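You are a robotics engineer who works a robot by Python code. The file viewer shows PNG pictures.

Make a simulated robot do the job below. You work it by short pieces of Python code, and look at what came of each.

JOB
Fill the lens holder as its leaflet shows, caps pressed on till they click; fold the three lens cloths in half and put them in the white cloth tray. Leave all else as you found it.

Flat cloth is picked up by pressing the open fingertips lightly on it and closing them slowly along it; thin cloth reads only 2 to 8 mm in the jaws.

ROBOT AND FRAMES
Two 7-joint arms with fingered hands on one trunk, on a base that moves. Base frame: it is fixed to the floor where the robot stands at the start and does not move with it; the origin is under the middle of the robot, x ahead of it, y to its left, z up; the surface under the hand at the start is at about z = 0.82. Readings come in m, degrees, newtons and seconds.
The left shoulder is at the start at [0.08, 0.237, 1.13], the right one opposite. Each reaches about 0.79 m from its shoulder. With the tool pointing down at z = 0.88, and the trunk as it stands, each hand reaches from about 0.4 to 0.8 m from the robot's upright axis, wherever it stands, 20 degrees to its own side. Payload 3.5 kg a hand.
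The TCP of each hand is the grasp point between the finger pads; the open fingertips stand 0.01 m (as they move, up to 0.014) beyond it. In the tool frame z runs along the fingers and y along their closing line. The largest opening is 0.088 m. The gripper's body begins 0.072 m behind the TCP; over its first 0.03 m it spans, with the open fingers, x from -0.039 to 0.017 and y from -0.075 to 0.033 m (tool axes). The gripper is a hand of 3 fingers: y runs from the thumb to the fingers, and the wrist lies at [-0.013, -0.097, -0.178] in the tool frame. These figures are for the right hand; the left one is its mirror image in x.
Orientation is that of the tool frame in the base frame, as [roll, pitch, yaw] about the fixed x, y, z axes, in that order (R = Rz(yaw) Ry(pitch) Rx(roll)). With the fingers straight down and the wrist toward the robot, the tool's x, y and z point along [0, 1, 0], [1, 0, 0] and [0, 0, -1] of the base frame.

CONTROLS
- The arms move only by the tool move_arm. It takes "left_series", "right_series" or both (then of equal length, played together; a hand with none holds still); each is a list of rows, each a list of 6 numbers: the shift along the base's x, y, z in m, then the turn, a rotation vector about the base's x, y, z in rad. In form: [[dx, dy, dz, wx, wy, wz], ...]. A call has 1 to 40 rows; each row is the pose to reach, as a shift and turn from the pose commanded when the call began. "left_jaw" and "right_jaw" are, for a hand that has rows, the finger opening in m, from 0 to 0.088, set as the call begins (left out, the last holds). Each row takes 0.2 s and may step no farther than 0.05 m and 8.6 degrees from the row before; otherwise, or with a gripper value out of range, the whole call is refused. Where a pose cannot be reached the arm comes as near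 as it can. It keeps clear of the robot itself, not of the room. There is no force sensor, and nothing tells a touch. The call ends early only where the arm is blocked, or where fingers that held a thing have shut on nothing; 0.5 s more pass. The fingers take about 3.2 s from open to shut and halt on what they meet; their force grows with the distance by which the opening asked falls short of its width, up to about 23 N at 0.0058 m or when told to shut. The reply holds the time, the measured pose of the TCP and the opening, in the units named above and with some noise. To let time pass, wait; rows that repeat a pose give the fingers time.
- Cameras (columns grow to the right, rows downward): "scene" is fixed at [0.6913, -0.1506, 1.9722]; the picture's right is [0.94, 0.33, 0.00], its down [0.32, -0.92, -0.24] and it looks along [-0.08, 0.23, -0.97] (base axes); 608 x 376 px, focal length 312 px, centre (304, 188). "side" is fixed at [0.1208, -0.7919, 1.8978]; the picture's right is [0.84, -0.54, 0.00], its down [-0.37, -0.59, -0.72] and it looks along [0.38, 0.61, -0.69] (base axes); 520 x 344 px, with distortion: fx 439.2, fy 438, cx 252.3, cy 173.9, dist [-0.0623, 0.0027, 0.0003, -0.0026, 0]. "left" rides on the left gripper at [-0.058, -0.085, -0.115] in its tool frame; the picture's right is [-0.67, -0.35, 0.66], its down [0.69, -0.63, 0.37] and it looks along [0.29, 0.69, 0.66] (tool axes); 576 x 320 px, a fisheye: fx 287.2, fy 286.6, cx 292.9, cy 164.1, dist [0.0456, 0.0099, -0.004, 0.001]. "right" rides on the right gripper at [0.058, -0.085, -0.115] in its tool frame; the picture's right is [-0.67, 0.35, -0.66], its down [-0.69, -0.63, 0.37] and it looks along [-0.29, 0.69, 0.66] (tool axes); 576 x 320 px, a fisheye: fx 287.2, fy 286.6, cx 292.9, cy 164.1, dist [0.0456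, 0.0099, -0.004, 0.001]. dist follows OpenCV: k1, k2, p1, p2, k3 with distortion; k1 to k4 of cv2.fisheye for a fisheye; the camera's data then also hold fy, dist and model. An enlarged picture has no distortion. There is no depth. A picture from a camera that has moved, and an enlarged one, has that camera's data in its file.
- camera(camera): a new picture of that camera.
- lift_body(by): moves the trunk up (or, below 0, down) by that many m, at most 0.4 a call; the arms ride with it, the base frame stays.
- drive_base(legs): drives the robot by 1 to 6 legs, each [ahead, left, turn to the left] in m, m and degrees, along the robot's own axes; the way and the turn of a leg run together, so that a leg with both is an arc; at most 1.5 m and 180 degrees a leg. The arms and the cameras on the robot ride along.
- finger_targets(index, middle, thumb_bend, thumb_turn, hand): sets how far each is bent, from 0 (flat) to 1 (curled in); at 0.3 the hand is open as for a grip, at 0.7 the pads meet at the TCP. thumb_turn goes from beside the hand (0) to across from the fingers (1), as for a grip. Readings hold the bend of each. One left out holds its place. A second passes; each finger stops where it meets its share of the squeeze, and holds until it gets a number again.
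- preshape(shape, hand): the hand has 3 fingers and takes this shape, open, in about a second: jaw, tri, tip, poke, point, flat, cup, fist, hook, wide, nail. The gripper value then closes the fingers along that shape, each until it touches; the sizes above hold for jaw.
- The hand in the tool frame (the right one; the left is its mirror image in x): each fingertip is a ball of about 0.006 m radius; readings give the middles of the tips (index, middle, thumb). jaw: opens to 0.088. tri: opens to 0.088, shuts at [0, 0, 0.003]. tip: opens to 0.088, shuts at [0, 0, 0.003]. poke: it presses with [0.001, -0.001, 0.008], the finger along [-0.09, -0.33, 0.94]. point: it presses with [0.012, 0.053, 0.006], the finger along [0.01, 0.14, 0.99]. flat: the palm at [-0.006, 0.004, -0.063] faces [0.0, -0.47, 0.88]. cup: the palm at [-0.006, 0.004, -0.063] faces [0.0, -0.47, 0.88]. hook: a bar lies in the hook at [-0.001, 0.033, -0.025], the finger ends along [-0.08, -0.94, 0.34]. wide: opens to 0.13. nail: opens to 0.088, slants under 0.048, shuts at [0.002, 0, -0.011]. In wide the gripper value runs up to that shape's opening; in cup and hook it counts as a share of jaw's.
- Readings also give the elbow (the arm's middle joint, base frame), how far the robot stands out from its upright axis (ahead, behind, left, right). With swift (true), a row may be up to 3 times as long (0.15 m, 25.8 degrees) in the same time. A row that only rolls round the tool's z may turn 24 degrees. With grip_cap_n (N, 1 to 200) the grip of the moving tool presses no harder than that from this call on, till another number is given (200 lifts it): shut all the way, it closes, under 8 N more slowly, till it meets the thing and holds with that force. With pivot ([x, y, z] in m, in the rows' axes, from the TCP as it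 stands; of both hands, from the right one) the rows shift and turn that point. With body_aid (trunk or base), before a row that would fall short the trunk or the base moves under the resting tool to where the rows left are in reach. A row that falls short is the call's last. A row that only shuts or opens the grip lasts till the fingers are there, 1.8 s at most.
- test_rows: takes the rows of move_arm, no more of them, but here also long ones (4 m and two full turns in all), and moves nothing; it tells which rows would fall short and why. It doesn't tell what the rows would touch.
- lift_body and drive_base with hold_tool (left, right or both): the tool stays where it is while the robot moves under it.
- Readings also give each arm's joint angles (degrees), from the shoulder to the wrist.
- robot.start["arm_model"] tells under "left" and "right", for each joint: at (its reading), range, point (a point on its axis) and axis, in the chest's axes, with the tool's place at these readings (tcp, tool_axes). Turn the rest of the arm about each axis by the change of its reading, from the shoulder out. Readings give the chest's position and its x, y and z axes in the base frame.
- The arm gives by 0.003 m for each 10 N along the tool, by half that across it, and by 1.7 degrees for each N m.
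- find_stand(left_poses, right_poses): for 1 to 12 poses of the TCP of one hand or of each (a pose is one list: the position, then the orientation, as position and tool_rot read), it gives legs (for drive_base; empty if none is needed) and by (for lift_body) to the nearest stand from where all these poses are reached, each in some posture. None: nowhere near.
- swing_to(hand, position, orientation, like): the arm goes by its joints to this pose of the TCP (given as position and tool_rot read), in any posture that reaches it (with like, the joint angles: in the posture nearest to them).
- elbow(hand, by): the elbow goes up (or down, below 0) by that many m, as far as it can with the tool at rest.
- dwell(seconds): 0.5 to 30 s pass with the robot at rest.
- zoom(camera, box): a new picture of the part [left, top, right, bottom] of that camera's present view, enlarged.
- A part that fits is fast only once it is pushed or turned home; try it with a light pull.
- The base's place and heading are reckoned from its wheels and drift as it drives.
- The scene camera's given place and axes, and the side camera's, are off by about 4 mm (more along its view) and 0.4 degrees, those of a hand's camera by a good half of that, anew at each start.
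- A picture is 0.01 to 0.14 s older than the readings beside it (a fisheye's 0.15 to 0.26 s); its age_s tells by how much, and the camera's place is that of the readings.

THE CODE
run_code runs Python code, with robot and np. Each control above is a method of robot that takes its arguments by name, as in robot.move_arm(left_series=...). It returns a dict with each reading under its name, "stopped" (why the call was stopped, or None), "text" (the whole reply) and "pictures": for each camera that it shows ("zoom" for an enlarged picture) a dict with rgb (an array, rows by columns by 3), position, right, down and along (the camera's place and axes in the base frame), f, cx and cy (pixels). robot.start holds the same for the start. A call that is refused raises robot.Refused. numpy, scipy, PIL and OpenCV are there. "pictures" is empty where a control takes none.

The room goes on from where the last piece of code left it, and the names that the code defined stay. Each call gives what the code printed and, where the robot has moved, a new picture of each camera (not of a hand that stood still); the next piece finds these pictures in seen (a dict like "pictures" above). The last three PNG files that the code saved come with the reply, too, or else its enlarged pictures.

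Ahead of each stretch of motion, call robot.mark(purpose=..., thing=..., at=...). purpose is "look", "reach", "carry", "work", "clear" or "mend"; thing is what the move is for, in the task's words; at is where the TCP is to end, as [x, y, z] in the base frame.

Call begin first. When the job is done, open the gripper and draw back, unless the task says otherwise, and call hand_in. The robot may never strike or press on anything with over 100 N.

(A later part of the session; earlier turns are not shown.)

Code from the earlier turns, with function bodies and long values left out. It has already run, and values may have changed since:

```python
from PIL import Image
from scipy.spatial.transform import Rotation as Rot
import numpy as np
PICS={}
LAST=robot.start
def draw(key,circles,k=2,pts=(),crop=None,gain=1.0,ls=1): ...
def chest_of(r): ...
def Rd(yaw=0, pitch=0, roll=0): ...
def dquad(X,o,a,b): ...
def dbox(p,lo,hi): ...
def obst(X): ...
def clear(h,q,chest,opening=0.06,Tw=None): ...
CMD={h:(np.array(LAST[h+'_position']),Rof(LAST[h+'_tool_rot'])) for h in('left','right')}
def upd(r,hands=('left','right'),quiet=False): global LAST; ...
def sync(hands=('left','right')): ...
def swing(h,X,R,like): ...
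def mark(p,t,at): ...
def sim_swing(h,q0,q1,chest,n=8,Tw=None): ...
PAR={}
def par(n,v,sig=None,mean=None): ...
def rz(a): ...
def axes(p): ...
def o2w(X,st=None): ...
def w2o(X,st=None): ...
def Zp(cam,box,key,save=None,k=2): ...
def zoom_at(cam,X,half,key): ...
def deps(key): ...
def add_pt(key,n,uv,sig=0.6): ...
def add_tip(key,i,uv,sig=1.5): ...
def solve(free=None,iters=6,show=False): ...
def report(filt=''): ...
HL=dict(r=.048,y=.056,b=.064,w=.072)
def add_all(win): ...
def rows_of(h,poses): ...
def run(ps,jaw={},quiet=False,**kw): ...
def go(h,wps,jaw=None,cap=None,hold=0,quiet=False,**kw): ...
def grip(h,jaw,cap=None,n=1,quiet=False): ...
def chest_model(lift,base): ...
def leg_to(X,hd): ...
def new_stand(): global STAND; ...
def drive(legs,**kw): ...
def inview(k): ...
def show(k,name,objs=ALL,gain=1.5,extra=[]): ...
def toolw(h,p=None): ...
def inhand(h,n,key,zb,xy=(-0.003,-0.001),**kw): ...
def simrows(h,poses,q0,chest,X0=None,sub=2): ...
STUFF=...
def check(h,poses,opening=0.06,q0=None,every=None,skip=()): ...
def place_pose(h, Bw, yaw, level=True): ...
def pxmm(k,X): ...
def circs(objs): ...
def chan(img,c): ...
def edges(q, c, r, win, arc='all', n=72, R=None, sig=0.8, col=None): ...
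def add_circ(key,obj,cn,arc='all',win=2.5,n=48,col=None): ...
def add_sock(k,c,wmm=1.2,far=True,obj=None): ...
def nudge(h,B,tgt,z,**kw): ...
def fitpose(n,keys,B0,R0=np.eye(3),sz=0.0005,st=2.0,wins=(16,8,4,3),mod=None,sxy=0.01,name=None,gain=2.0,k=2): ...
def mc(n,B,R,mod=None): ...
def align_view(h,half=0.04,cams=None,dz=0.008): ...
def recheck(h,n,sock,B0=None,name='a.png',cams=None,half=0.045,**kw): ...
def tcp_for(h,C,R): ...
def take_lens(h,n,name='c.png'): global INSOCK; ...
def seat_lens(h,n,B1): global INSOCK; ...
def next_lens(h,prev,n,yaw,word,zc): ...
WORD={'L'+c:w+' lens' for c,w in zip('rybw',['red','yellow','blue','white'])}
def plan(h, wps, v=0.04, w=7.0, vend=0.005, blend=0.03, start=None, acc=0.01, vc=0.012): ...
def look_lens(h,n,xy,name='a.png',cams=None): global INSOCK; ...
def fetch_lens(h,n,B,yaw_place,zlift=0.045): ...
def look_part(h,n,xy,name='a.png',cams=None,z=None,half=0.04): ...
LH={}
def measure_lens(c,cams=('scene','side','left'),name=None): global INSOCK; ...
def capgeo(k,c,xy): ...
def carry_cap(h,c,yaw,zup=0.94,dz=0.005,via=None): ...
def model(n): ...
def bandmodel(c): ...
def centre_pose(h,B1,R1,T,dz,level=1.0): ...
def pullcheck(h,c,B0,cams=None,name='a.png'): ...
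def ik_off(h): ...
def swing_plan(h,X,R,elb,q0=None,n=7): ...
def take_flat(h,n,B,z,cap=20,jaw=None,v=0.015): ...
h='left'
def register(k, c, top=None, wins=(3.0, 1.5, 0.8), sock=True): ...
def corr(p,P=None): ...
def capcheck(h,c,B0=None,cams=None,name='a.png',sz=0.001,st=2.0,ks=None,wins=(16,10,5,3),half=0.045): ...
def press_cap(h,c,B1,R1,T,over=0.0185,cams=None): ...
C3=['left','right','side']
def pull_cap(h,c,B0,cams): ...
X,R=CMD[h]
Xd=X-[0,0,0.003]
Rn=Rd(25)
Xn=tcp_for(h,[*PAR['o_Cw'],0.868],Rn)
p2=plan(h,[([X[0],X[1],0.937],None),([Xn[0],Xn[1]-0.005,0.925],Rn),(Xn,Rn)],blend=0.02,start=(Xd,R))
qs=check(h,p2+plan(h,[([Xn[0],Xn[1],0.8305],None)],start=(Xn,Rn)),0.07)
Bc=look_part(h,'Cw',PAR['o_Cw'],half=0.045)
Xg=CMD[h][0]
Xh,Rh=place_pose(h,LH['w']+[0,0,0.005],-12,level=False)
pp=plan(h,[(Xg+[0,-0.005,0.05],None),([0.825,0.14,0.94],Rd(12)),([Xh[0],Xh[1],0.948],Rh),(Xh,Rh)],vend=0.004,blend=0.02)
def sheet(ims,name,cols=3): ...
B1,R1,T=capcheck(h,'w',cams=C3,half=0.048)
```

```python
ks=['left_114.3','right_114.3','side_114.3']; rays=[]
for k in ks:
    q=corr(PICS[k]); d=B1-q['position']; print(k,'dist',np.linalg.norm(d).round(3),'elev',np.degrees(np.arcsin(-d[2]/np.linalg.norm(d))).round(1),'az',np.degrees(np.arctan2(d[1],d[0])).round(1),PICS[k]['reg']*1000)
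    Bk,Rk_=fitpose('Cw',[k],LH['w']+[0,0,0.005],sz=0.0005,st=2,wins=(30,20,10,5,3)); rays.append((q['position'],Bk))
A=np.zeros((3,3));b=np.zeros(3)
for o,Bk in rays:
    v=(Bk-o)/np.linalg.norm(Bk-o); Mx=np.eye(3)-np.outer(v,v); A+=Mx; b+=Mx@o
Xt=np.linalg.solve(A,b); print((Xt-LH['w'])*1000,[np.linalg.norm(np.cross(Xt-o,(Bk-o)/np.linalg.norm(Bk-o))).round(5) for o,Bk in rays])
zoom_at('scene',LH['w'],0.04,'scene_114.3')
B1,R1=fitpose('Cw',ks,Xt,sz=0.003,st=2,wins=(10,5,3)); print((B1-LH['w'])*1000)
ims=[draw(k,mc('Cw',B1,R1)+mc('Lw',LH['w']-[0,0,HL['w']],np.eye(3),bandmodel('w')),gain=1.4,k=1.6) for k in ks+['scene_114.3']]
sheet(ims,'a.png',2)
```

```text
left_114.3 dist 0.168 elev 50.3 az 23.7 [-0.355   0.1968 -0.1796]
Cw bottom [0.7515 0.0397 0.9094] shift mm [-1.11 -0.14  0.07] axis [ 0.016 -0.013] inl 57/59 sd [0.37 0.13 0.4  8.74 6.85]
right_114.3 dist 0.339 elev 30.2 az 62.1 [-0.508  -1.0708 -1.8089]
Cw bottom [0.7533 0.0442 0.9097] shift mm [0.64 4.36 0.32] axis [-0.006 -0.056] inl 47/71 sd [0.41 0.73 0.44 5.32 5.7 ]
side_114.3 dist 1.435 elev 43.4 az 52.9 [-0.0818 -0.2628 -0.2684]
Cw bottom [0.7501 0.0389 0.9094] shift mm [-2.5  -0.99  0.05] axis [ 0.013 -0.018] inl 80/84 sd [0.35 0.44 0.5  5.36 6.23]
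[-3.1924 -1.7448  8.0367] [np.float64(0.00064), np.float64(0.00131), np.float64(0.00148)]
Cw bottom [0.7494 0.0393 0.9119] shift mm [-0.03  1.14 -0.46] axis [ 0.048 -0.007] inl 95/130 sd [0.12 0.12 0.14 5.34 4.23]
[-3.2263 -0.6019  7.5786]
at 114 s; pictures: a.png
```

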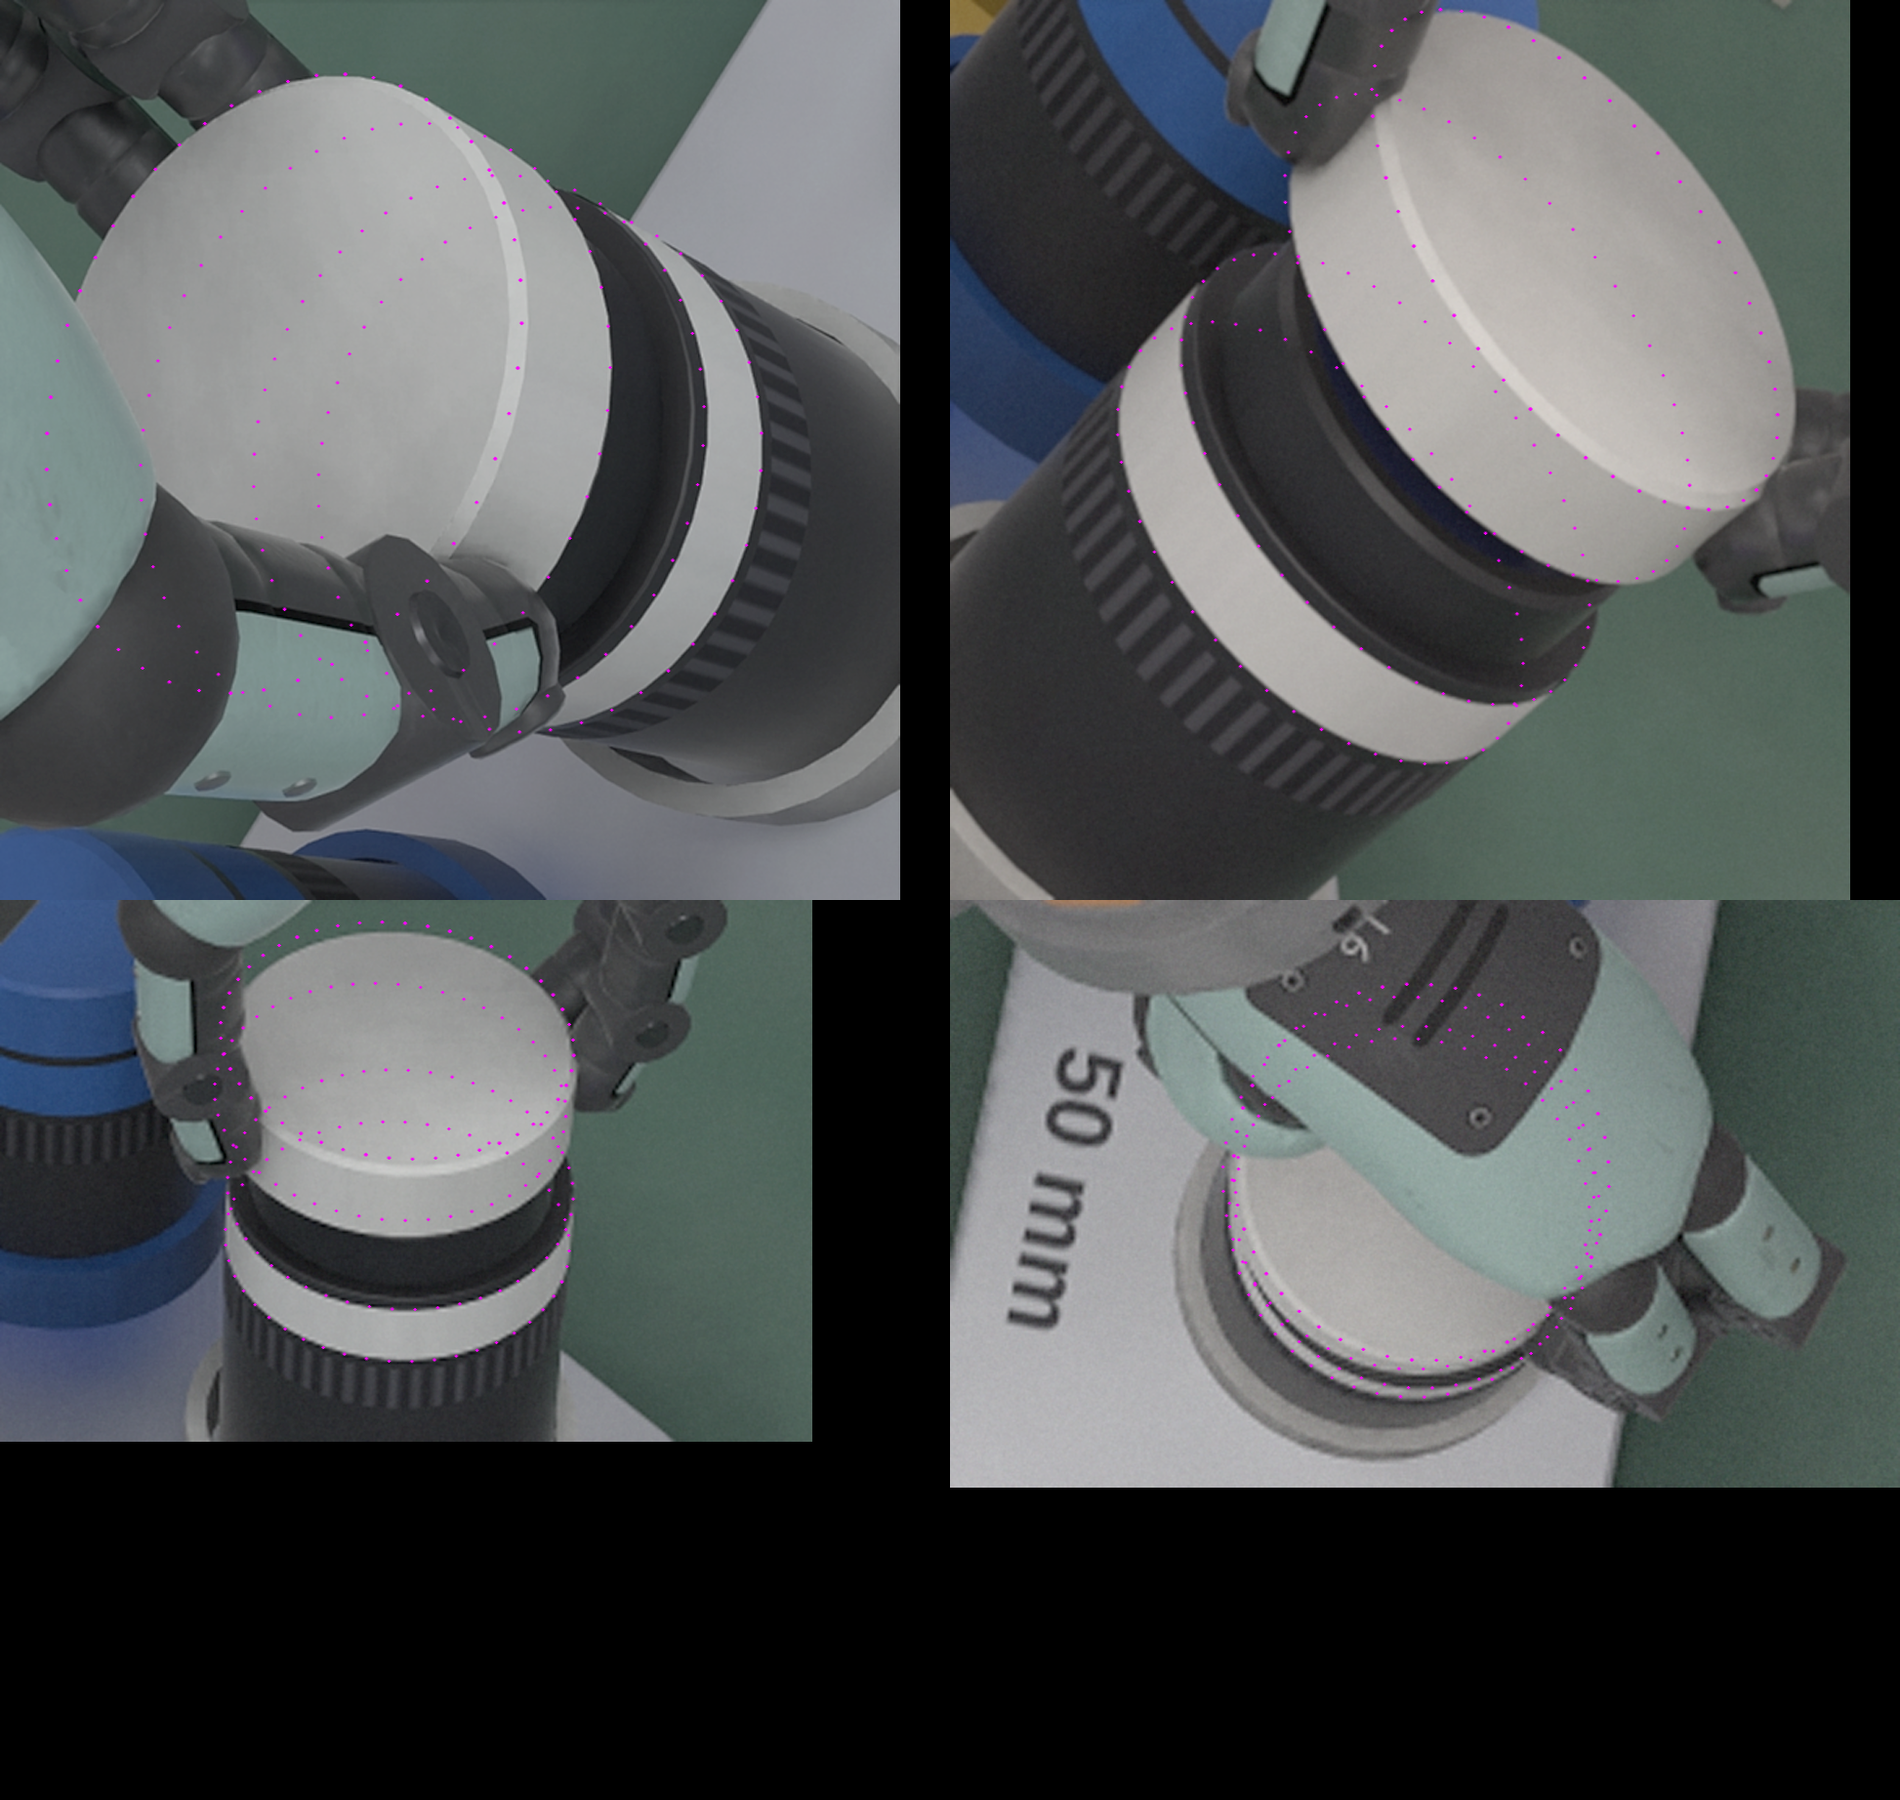

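```python
print([(k,PICS[k]['age_s']) for k in ks])
ks2=[]
for cam in C3:
    k=cam+'_114b'; zoom_at(cam,LH['w']-[0,0,0.007],0.048,k); ks2.append(k); print(k,PICS[k]['age_s'],PICS[k]['position'],PICS[cam+'_114.3']['position'])
print(robot.camera(camera='left')['text'])
B1,R1,T=capcheck(h,'w',ks=ks2)
```

```text
[('left_114.3', 0.199), ('right_114.3', 0.213), ('side_114.3', 0.045)]
left_114b 0.199 [ 0.6527 -0.0017  1.0357] [ 0.6527 -0.0017  1.0357]
right_114b 0.213 [ 0.6091 -0.2195  1.0853] [ 0.6091 -0.2195  1.0853]
side_114b 0.045 [ 0.1208 -0.792   1.8978] [ 0.1208 -0.792   1.8978]
taken
left_114b shift mm [-0.29  0.27] inl 30/54
right_114b shift mm [0.05 2.16] inl 41/62
side_114b shift mm [0.1  0.36] inl 50/62
Cw bottom [0.7512 0.0394 0.9092] shift mm [-1.47  0.36 -0.3 ] axis [0.067 0.   ] inl 56/106 sd [0.17 0.14 0.2  5.73 6.47]
cap - lens top mm [-1.42 -0.49  4.81] cap tilt deg [3.8 0. ]
at 114 s; pictures: a.png
```

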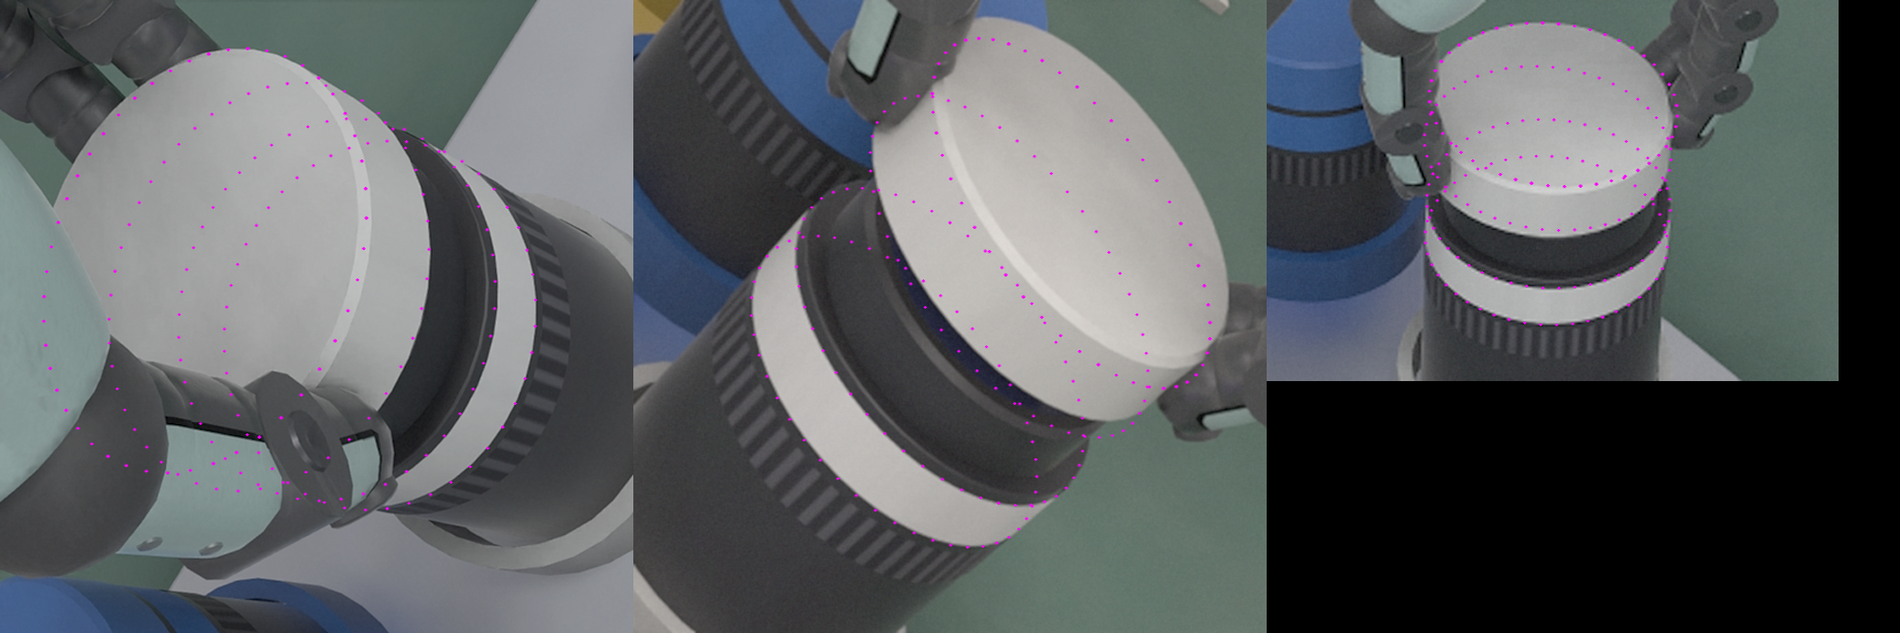

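```python
B1,R1=fitpose('Cw',['left_114b','side_114b'],LH['w']+[-0.001,0,0.0048],sz=0.0007,st=1.5,wins=(8,5,3)); print((B1-LH['w'])*1000)
def press_cap(h,c,B1,R1,T,over=0.0185,cams=None,level=0.7):
    Xa,Ra=centre_pose(h,B1,R1,T,0.0012,level); Xb,_=centre_pose(h,B1,R1,T,-over,level)
    mark('work',WORD['C'+c],Xb)
    go(h,[(Xa,Ra),(Xb,Ra)],v=0.004,vend=0.002,blend=0.001,vc=0.002,hold=1); print(LAST[h+'_fingertips'])
    return capcheck(h,c,B0=T-[0,0,0.0097],sz=0.002,st=1.0,cams=cams,wins=(7,5,3),half=0.048)
B2,R2,T=press_cap(h,'w',B1,R1,LH['w'],cams=C3)
```

```text
Cw bottom [0.7521 0.0398 0.9088] shift mm [ 0.47 -0.09 -0.39] axis [ 0.013 -0.012] inl 71/96 sd [0.21 0.12 0.22 6.8  6.22]
[-0.5285 -0.0919  4.4119]
left t 116.1 pos [0.7484 0.037  0.9041] off mm [-0.7 -0.9  6.4] deg [-0.1 -0.8  0. ] open 0.0367 elbow [0.557, 0.333, 1.005] q [ 108.   47.  -57.  106.   97. -104.   94.]
chest [0.2538, -0.0359, 0.976] [0.1686, -0.0433, 7.1]
[[-0.0053, 0.0237, 0.0029], [0.0107, 0.0263, 0.0026], [0.001, -0.0268, 0.0012]]
left_116.1 shift mm [0.85 1.87] inl 41/44
right_116.1 shift mm [0.25 3.15] inl 9/13
side_116.1 shift mm [1.43 0.55] inl 54/56
Cw bottom [0.753  0.0396 0.8943] shift mm [ 0.37 -0.26 -0.4 ] axis [-0.014  0.019] inl 38/81 sd [0.2  0.22 0.24 9.8  6.82]
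cap - lens top mm [  0.37  -0.26 -10.1 ] cap tilt deg [-0.8  1.1]
at 116 s; pictures: scene, left, side, a.png
```

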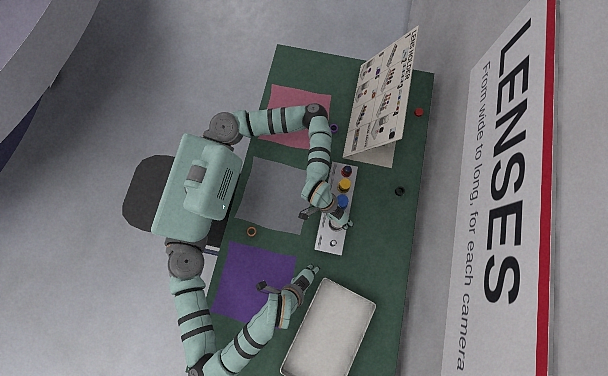

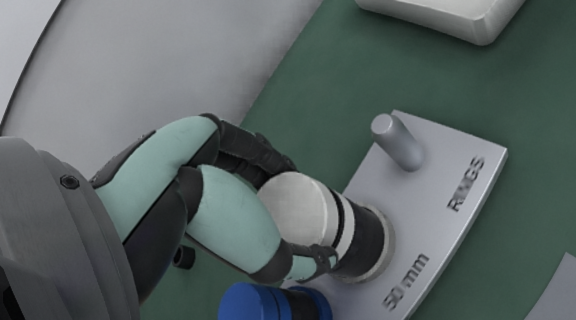

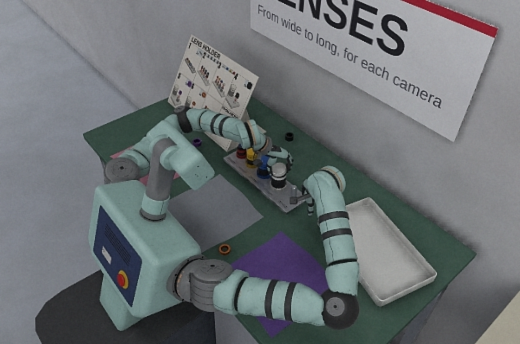

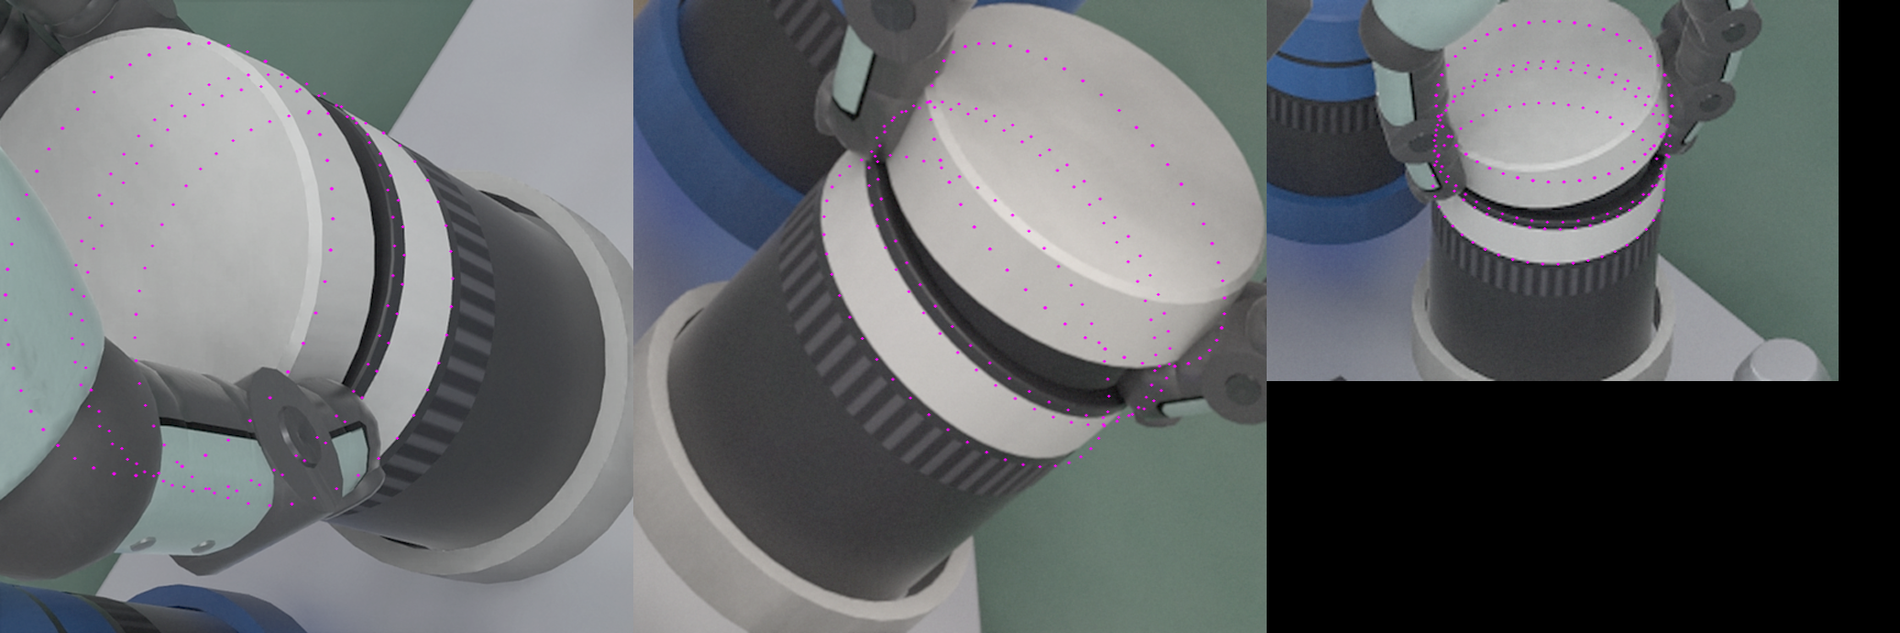

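```python
ks=[]
for cam in ['left','right','side','scene']:
    k=cam+'_116b'; zoom_at(cam,LH['w']-[0,0,0.003],0.055,k); ks.append(k)
# lens position from the two fixed cameras, with the offsets they had before
for k,src in(('side_116b','side_114b'),('right_116b','right_114b')): PICS[k]['reg']=PICS[src]['reg']
BL,RL=fitpose('Lw',['side_116b','right_116b','scene_116b'],LH['w']-[0,0,HL['w']],sz=0.0002,st=0.2,sxy=0.003,mod=bandmodel('w'),wins=(14,8,4,3)); Tn=BL+[0,0,HL['w']]; print('lens moved',(Tn-LH['w'])*1000)
register('left_116b','w',top=Tn)
best=None
for tx,ty,dz in((0.0,-0.12,-0.005),(0.05,-0.15,-0.004),(0.08,-0.1,-0.005),(0.1,-0.18,-0.004)):
    R0=Rot.from_rotvec([-tx,ty,0]).as_matrix()
    Bt,Rt=fitpose('Cw',ks[:3],Tn+[0,0,dz],R0,sz=0.003,st=6,wins=(25,16,10,5,3))
print((Bt-Tn)*1000)
sheet([draw(k,mc('Cw',Bt,Rt)+mc('Lw',BL,RL,bandmodel('w')),gain=1.4,k=1.6) for k in ks],'a.png',2)
```

```text
Lw bottom [0.7519 0.041  0.8334] shift mm [-0.76  1.13  0.06] axis [-0.001  0.   ] inl 103/115 sd [0.22 0.21 0.14 3.27 3.32]
lens moved [-0.7574  1.1277  0.0591]
left_116b shift mm [-0.48  2.  ] inl 41/44
Cw bottom [0.7511 0.0407 0.9023] shift mm [-0.71 -0.3   2.83] axis [-0.17   0.034] inl 121/182 sd [0.12 0.11 0.12 4.69 4.66]
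Cw bottom [0.7511 0.0407 0.9023] shift mm [-0.72 -0.32  1.84] axis [-0.17   0.034] inl 123/181 sd [0.12 0.11 0.13 4.69 4.7 ]
Cw bottom [0.7512 0.0407 0.9022] shift mm [-0.69 -0.3   2.82] axis [-0.17   0.034] inl 123/183 sd [0.12 0.11 0.12 4.68 4.64]
Cw bottom [0.7512 0.0407 0.9022] shift mm [-0.7  -0.33  1.82] axis [-0.171  0.035] inl 124/182 sd [0.12 0.11 0.13 4.65 4.69]
[-0.6984 -0.3337 -2.1825]
at 116 s; pictures: a.png
```

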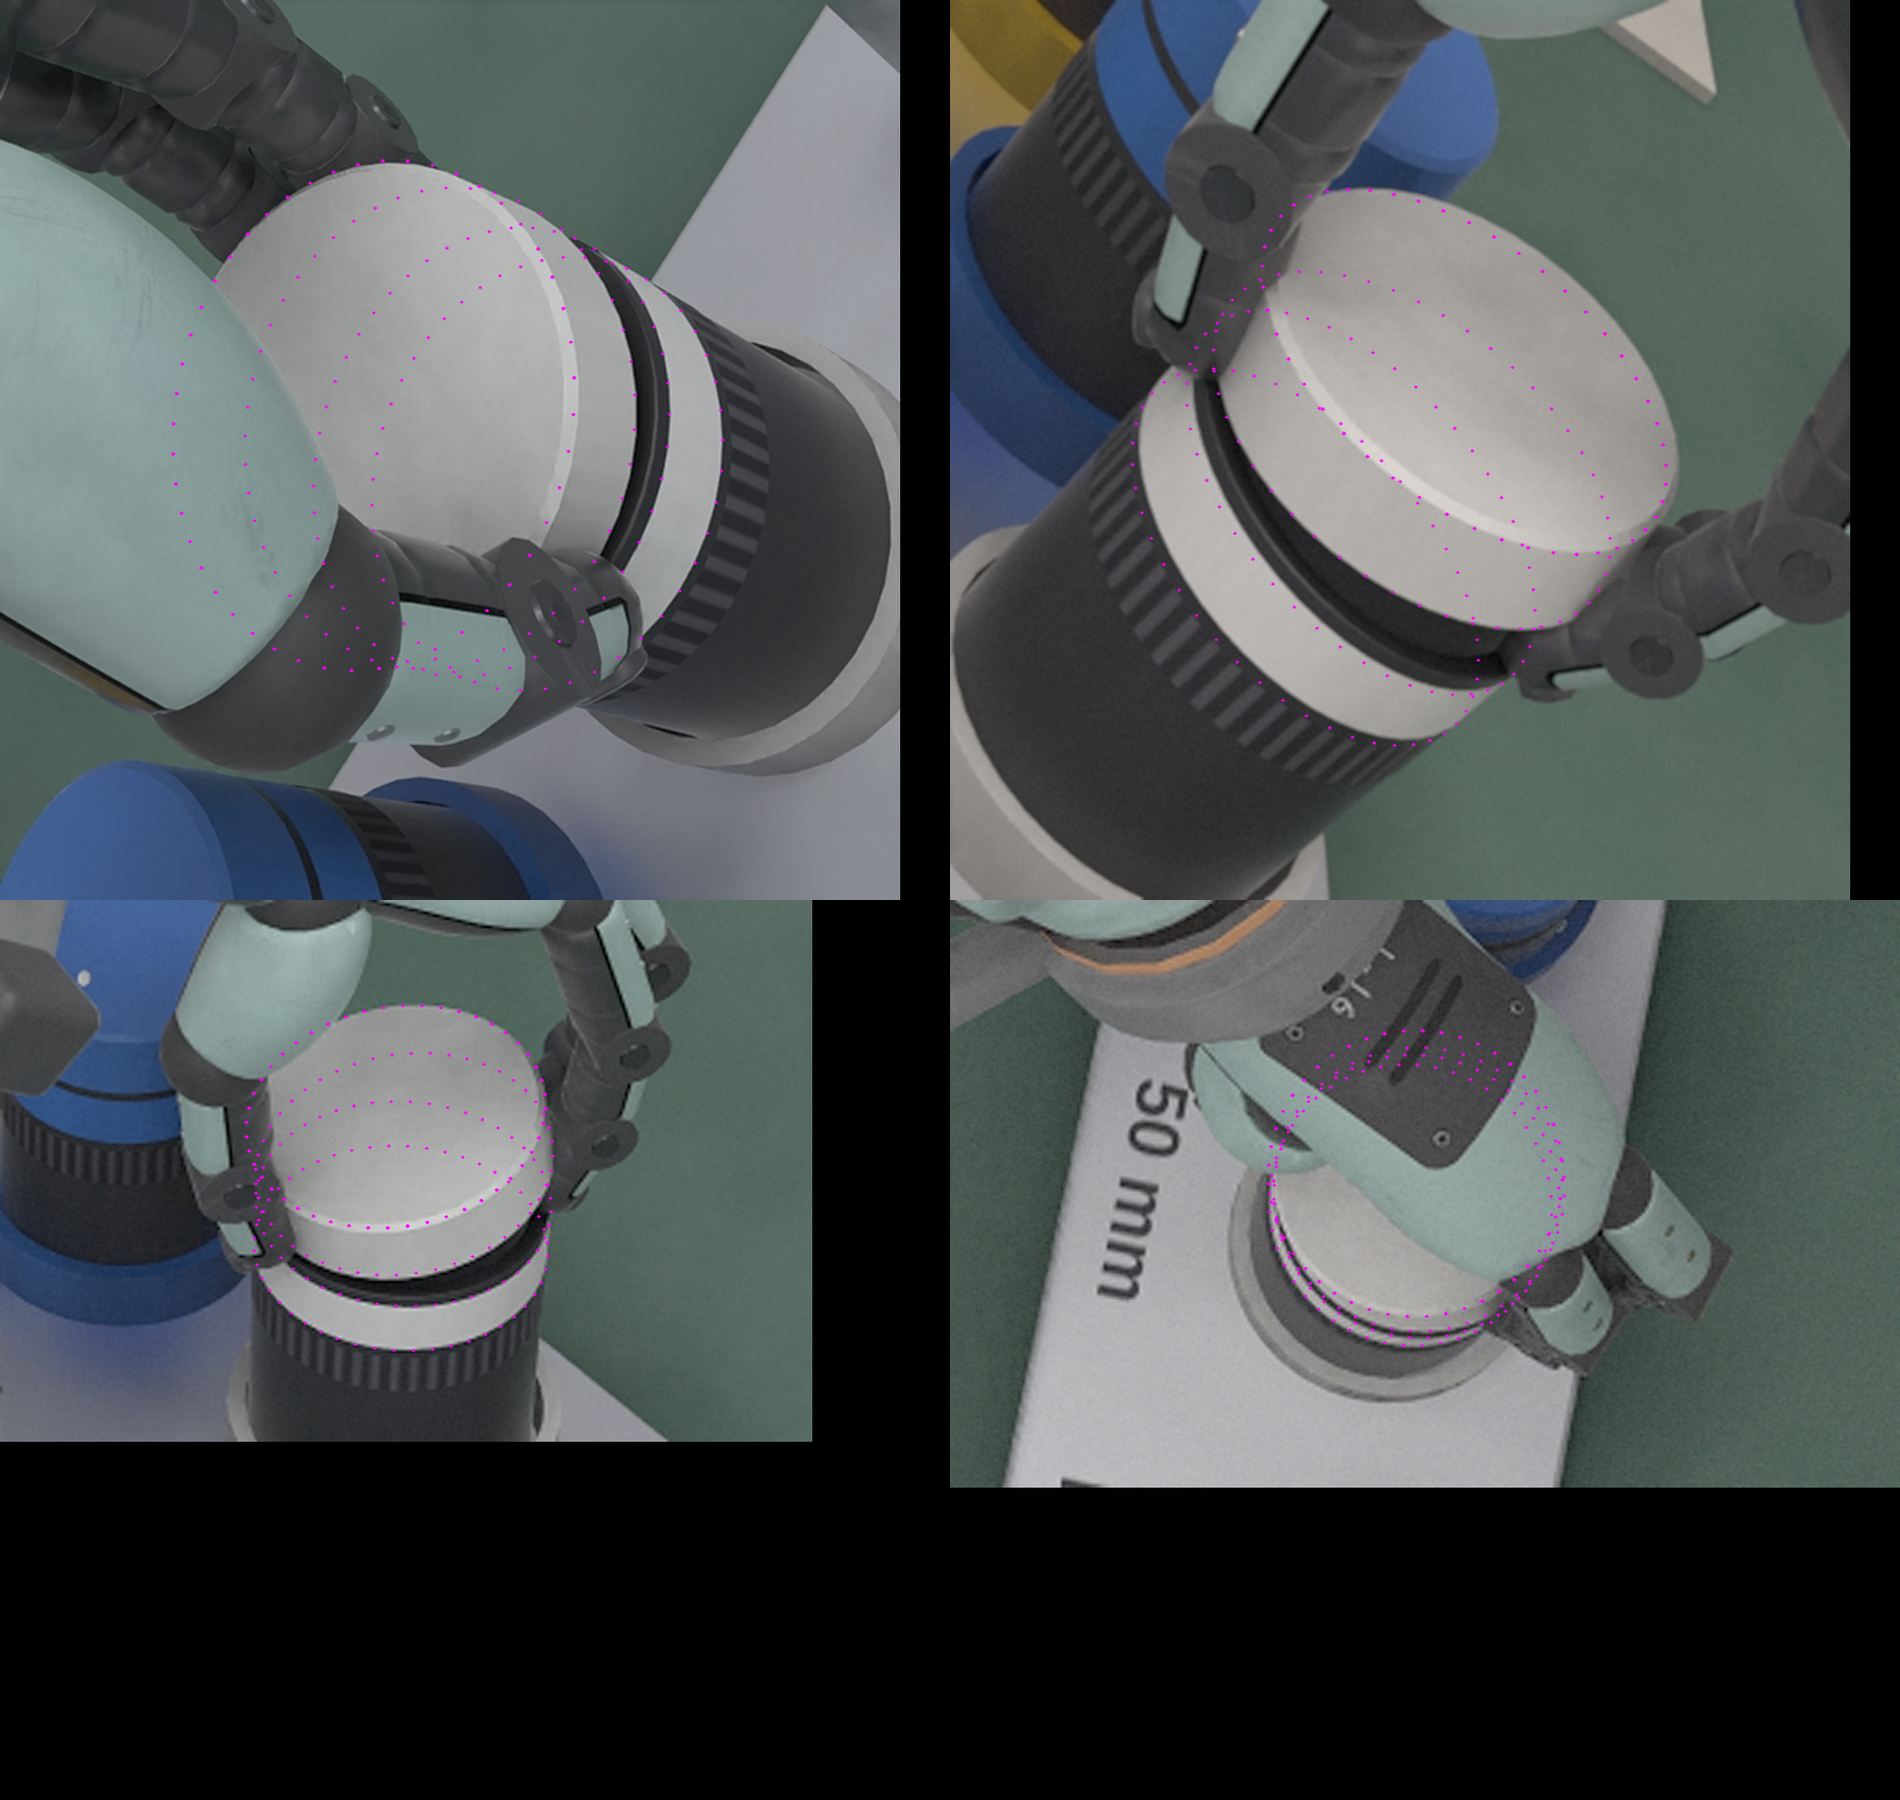

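```python
X,R=CMD[h]; mark('mend','white cap',X+[0,0,0.0065])
go(h,[(X+[0.0,0,0.0062],None)],v=0.004)
grip(h,0.066); print(LAST['left_fingertips'])
def lens_cap_state(c,tag,R0=np.eye(3),dz=-0.006,cams=('left','right','side','scene'),regs={'side':'side_114b','right':'right_114b'},wins=(25,16,10,5,3)):
    ks=[]
    for cam in cams:
        k=cam+'_'+tag
        if zoom_at(cam,LH[c]-[0,0,0.003],0.052,k) is not None: ks.append(k)
    for k in ks:
        if PICS[k]['cam'] in regs: PICS[k]['reg']=PICS[regs[PICS[k]['cam']]]['reg']
    fx=[k for k in ks if PICS[k]['cam']!=h]
    BL,RL=fitpose('L'+c,fx,LH[c]-[0,0,HL[c]],sz=0.0002,st=0.2,sxy=0.003,mod=bandmodel(c),wins=(14,8,4,3)); Tn=BL+[0,0,HL[c]]; print('lens moved',(Tn-LH[c])*1000)
    for k in ks: register(k,c,top=Tn,wins=(2.5,1.5,0.8) if PICS[k]['cam']==h else (0.8,))
    Bt,Rt=fitpose('C'+c,[k for k in ks if PICS[k]['cam']!='scene'],Tn+[0,0,dz],R0,sz=0.003,st=6,wins=wins); print('cap-lens',(Bt-Tn)*1000)
    sheet([draw(k,mc('C'+c,Bt,Rt)+mc('L'+c,BL,RL,bandmodel(c)),gain=1.4,k=1.2) for k in ks],'a.png',2); return Bt,Rt,Tn
Bt,Rt,Tn=lens_cap_state('w','m1')
```

```text
left t 116.8 pos [0.7498 0.0374 0.905 ] off mm [ 0.7 -0.5  1.1] deg [ 0.1 -0.4  0. ] open 0.0364 elbow [0.558, 0.333, 1.007] q [ 108.   47.  -57.  106.   98. -105.   94.]
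chest [0.2557, -0.0355, 0.9756] [0.1686, -0.0433, 7.1]
left t 118.1 pos [0.7491 0.0372 0.9041] off mm [ 0.  -0.7  0.2] deg [0.  0.1 0. ] open 0.0648 elbow [0.558, 0.332, 1.008] q [ 108.   47.  -57.  105.   98. -105.   94.]
chest [0.2557, -0.0355, 0.9759] [0.1686, -0.0433, 7.1]
[[-0.0045, 0.0389, 0.0032], [0.0099, 0.0389, 0.0035], [0.0002, -0.0411, 0.0012]]
Lw bottom [0.7516 0.0411 0.8334] shift mm [-1.05  1.19  0.  ] axis [-0.001 -0.   ] inl 111/157 sd [0.21 0.21 0.13 3.09 3.07]
lens moved [-1.0508  1.1859  0.0005]
left_m1 shift mm [-0.53  1.54] inl 33/46
right_m1 shift mm [0.13 0.03] inl 40/62
side_m1 shift mm [ 0.08 -0.25] inl 58/62
scene_m1 shift mm [-0.12 -0.01] inl 34/39
Cw bottom [0.7481 0.036  0.9016] shift mm [-3.46 -5.05  3.25] axis [-0.003  0.   ] inl 132/183 sd [0.21 0.25 0.24 3.65 5.13]
cap-lens [-3.4623 -5.0539 -2.7486]
at 118 s; pictures: scene, left, side, a.png
```

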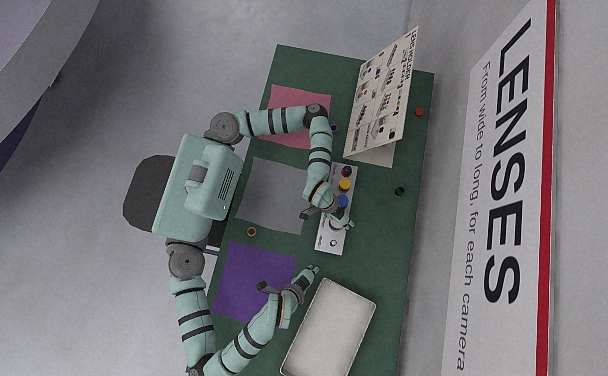

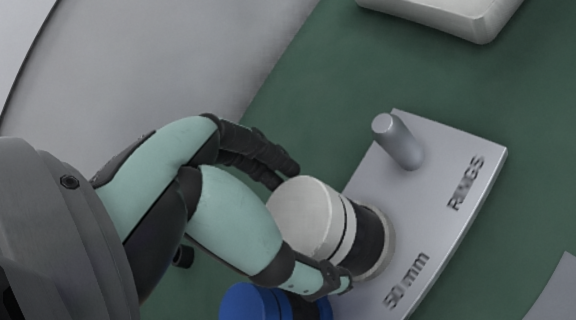

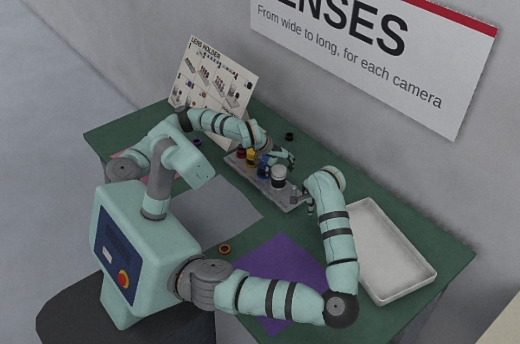

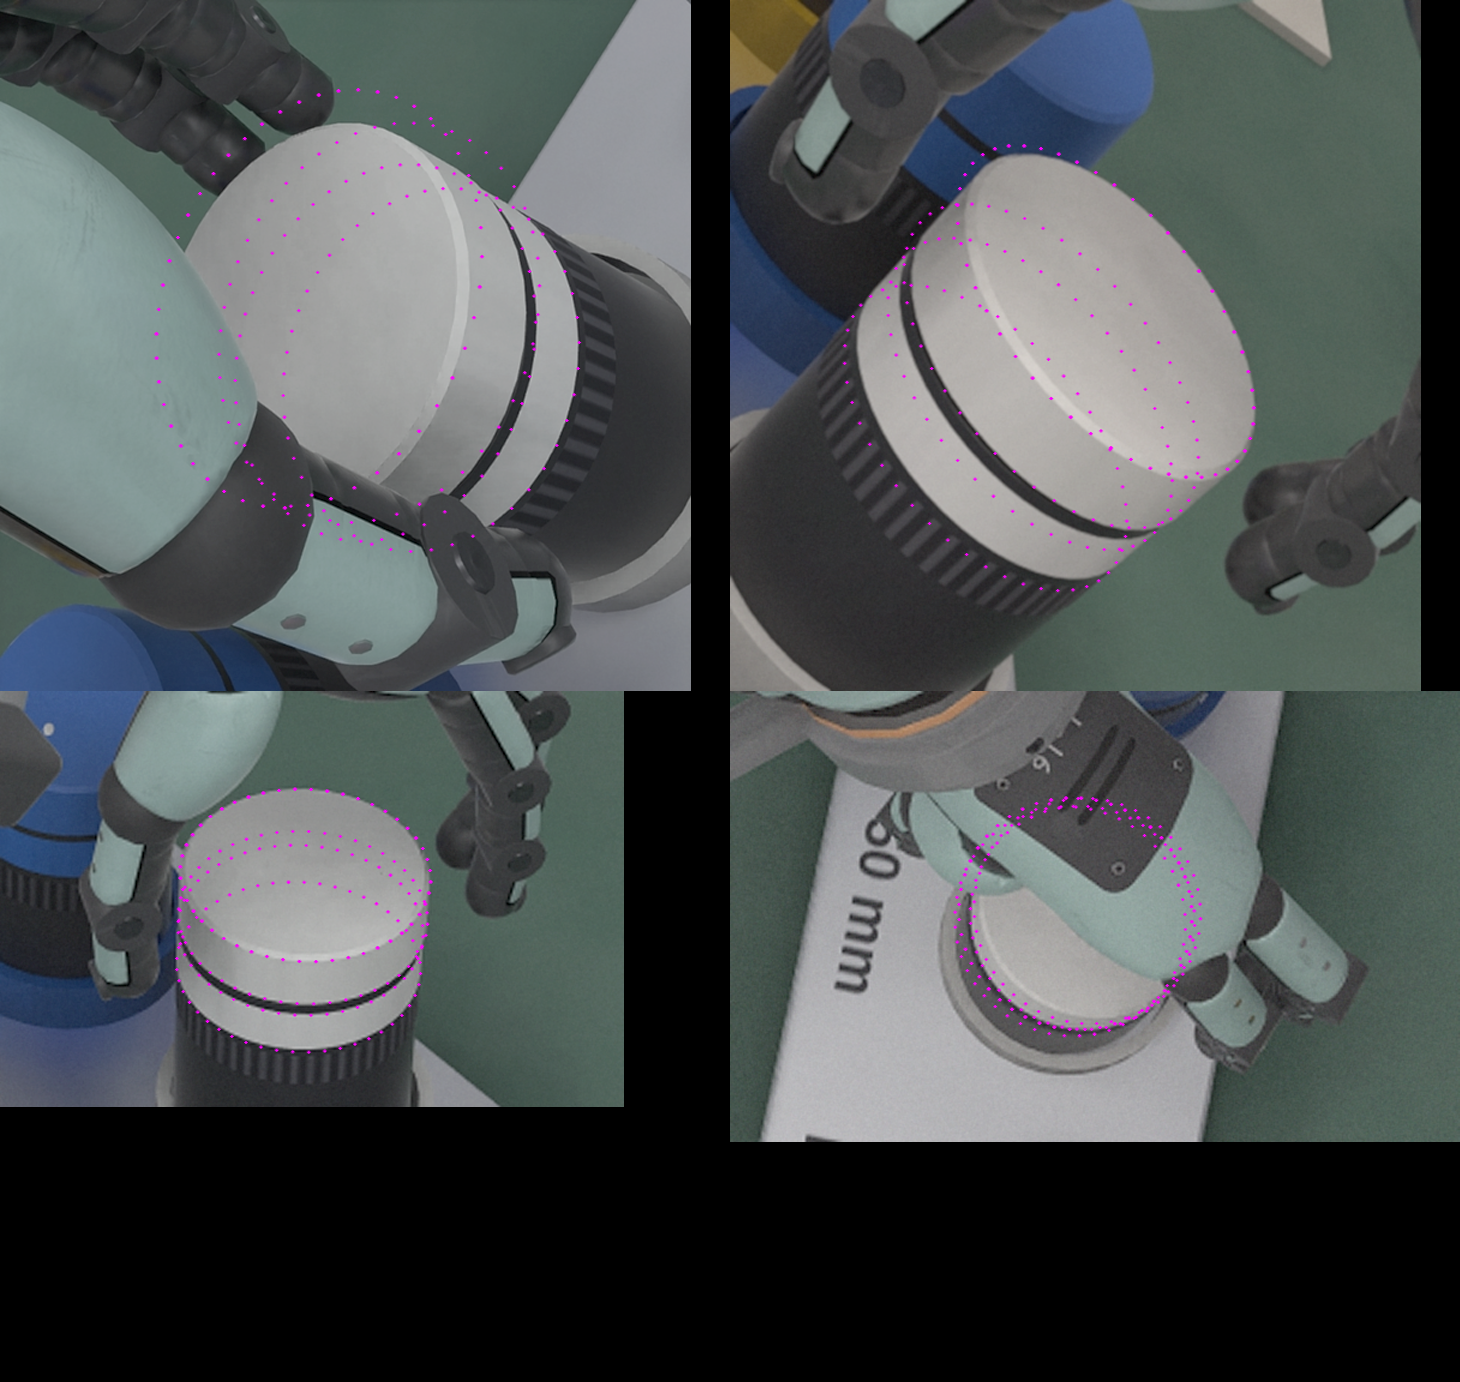

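```python
LH['w']=Tn.copy(); X,R=CMD[h]; Rn=Rd(-12); Xn=tcp_for(h,[*Tn[:2],0.9078],Rn)+[0,0.0003,0]; print(Xn-X)
mark('mend','white cap',Xn-[0,0,0.002])
go(h,[(Xn,Rn)],v=0.004,jaw=0.058,quiet=True); grip(h,0.0,cap=23); print(LAST['left_fingertips'])
mark('work','white cap',Xn-[0,0,0.002])
go(h,[(Xn-[0,0,0.0095],None)],v=0.003,vend=0.002,hold=2); print(LAST['left_fingertips'])
def snap(X,half,tag,cams=('left','right','side'),name='a.png',gain=1.5,k=1.1):
    ks=[]
    for cam in cams:
        kk=cam+'_'+tag
        if zoom_at(cam,X,half,kk) is not None: ks.append(kk)
    sheet([draw(kk,[],gain=gain,k=k) for kk in ks],name,len(ks)); return ks
snap(LH['w']-[0,0,0.01],0.05,'m2')
```

```text
[0.0005 0.0021 0.0039]
left t 120.4 pos [0.7498 0.0396 0.9077] off mm [ 0.2 -0.4 -0.1] deg [ 0.1 -0.2 -0. ] open 0.0385 elbow [0.557, 0.332, 1.0111] q [ 109.   47.  -57.  105.   99. -105.   94.]
chest [0.2558, -0.0355, 0.9759] [0.1686, -0.0433, 7.1]
[[-0.0053, 0.0268, 0.0026], [0.0089, 0.0268, 0.0028], [-0.0012, -0.0279, 0.0035]]
left t 121.7 pos [0.7496 0.0391 0.9046] off mm [ 0.  -0.9  6.3] deg [-0.  -0.6 -0. ] open 0.0381 elbow [0.557, 0.333, 1.008] q [ 108.   47.  -58.  105.   98. -105.   94.]
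chest [0.2541, -0.0359, 0.9762] [0.1686, -0.0433, 7.1]
[[-0.0053, 0.0268, 0.0026], [0.0089, 0.0268, 0.0028], [-0.0012, -0.0279, 0.0035]]
at 122 s; pictures: scene, left, side, a.png
```

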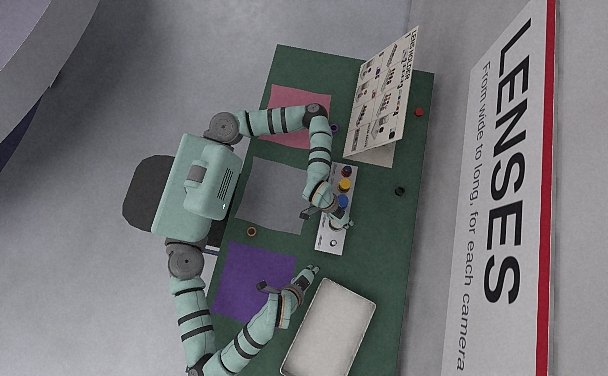

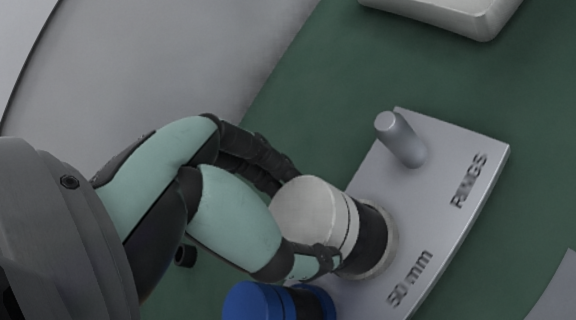

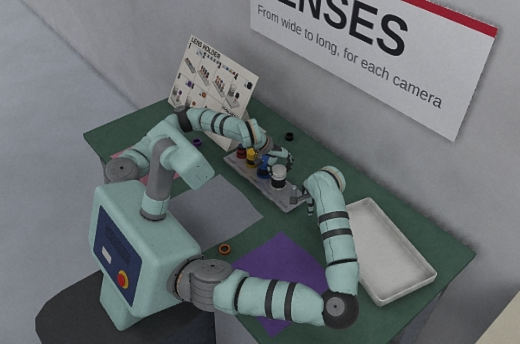

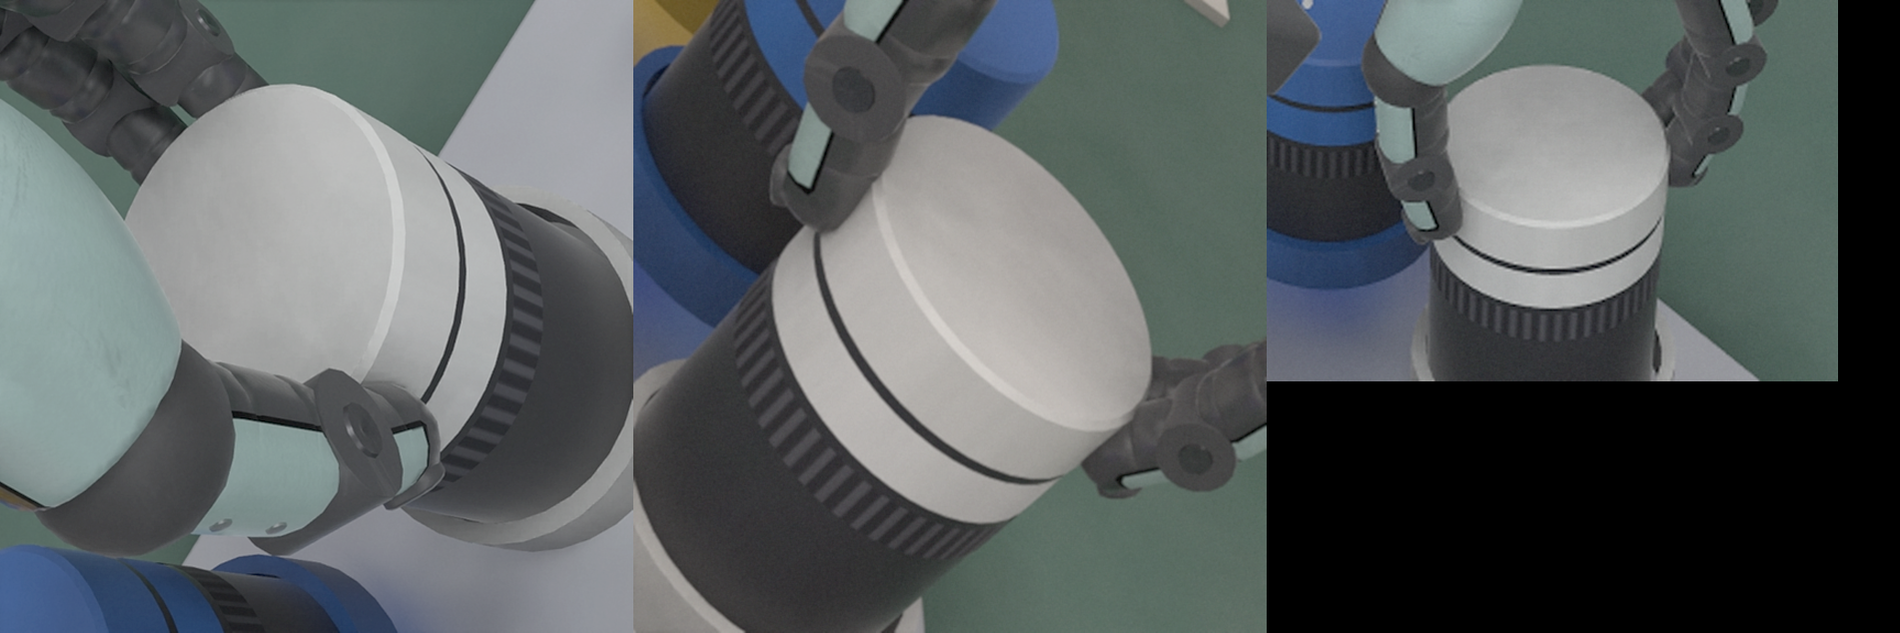

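```python
def pull_cap(h,c,cams=C3):
    Xp=CMD[h][0].copy(); z=LAST[h+'_position'][2]
    go(h,[([Xp[0],Xp[1],z+0.0037],None)],v=0.006,hold=1)
    ks=snap(LH[c]-[0,0,0.01],0.05,'p%s'%LAST['time'],cams)
    sheet([draw(k,mc('L'+c,LH[c]-[0,0,HL[c]],np.eye(3),bandmodel(c)),gain=1.6,k=1.1) for k in ks],'a.png',len(ks))
    register(ks[-1],c,top=LH[c]+[0,0,0.0025],wins=(2,1,0.8)); return z
zseat=pull_cap(h,'w')
```

```text
left t 122.7 pos [0.7496 0.04   0.9078] off mm [ 0.  -0.  -0.5] deg [ 0.1 -0.2 -0. ] open 0.0374 elbow [0.557, 0.333, 1.011] q [ 109.   48.  -58.  105.   99. -105.   94.]
chest [0.256, -0.0354, 0.9757] [0.1686, -0.0433, 7.1]
side_p122.7 shift mm [0.8  0.46] inl 52/58
at 123 s; pictures: scene, left, side, a.png
```

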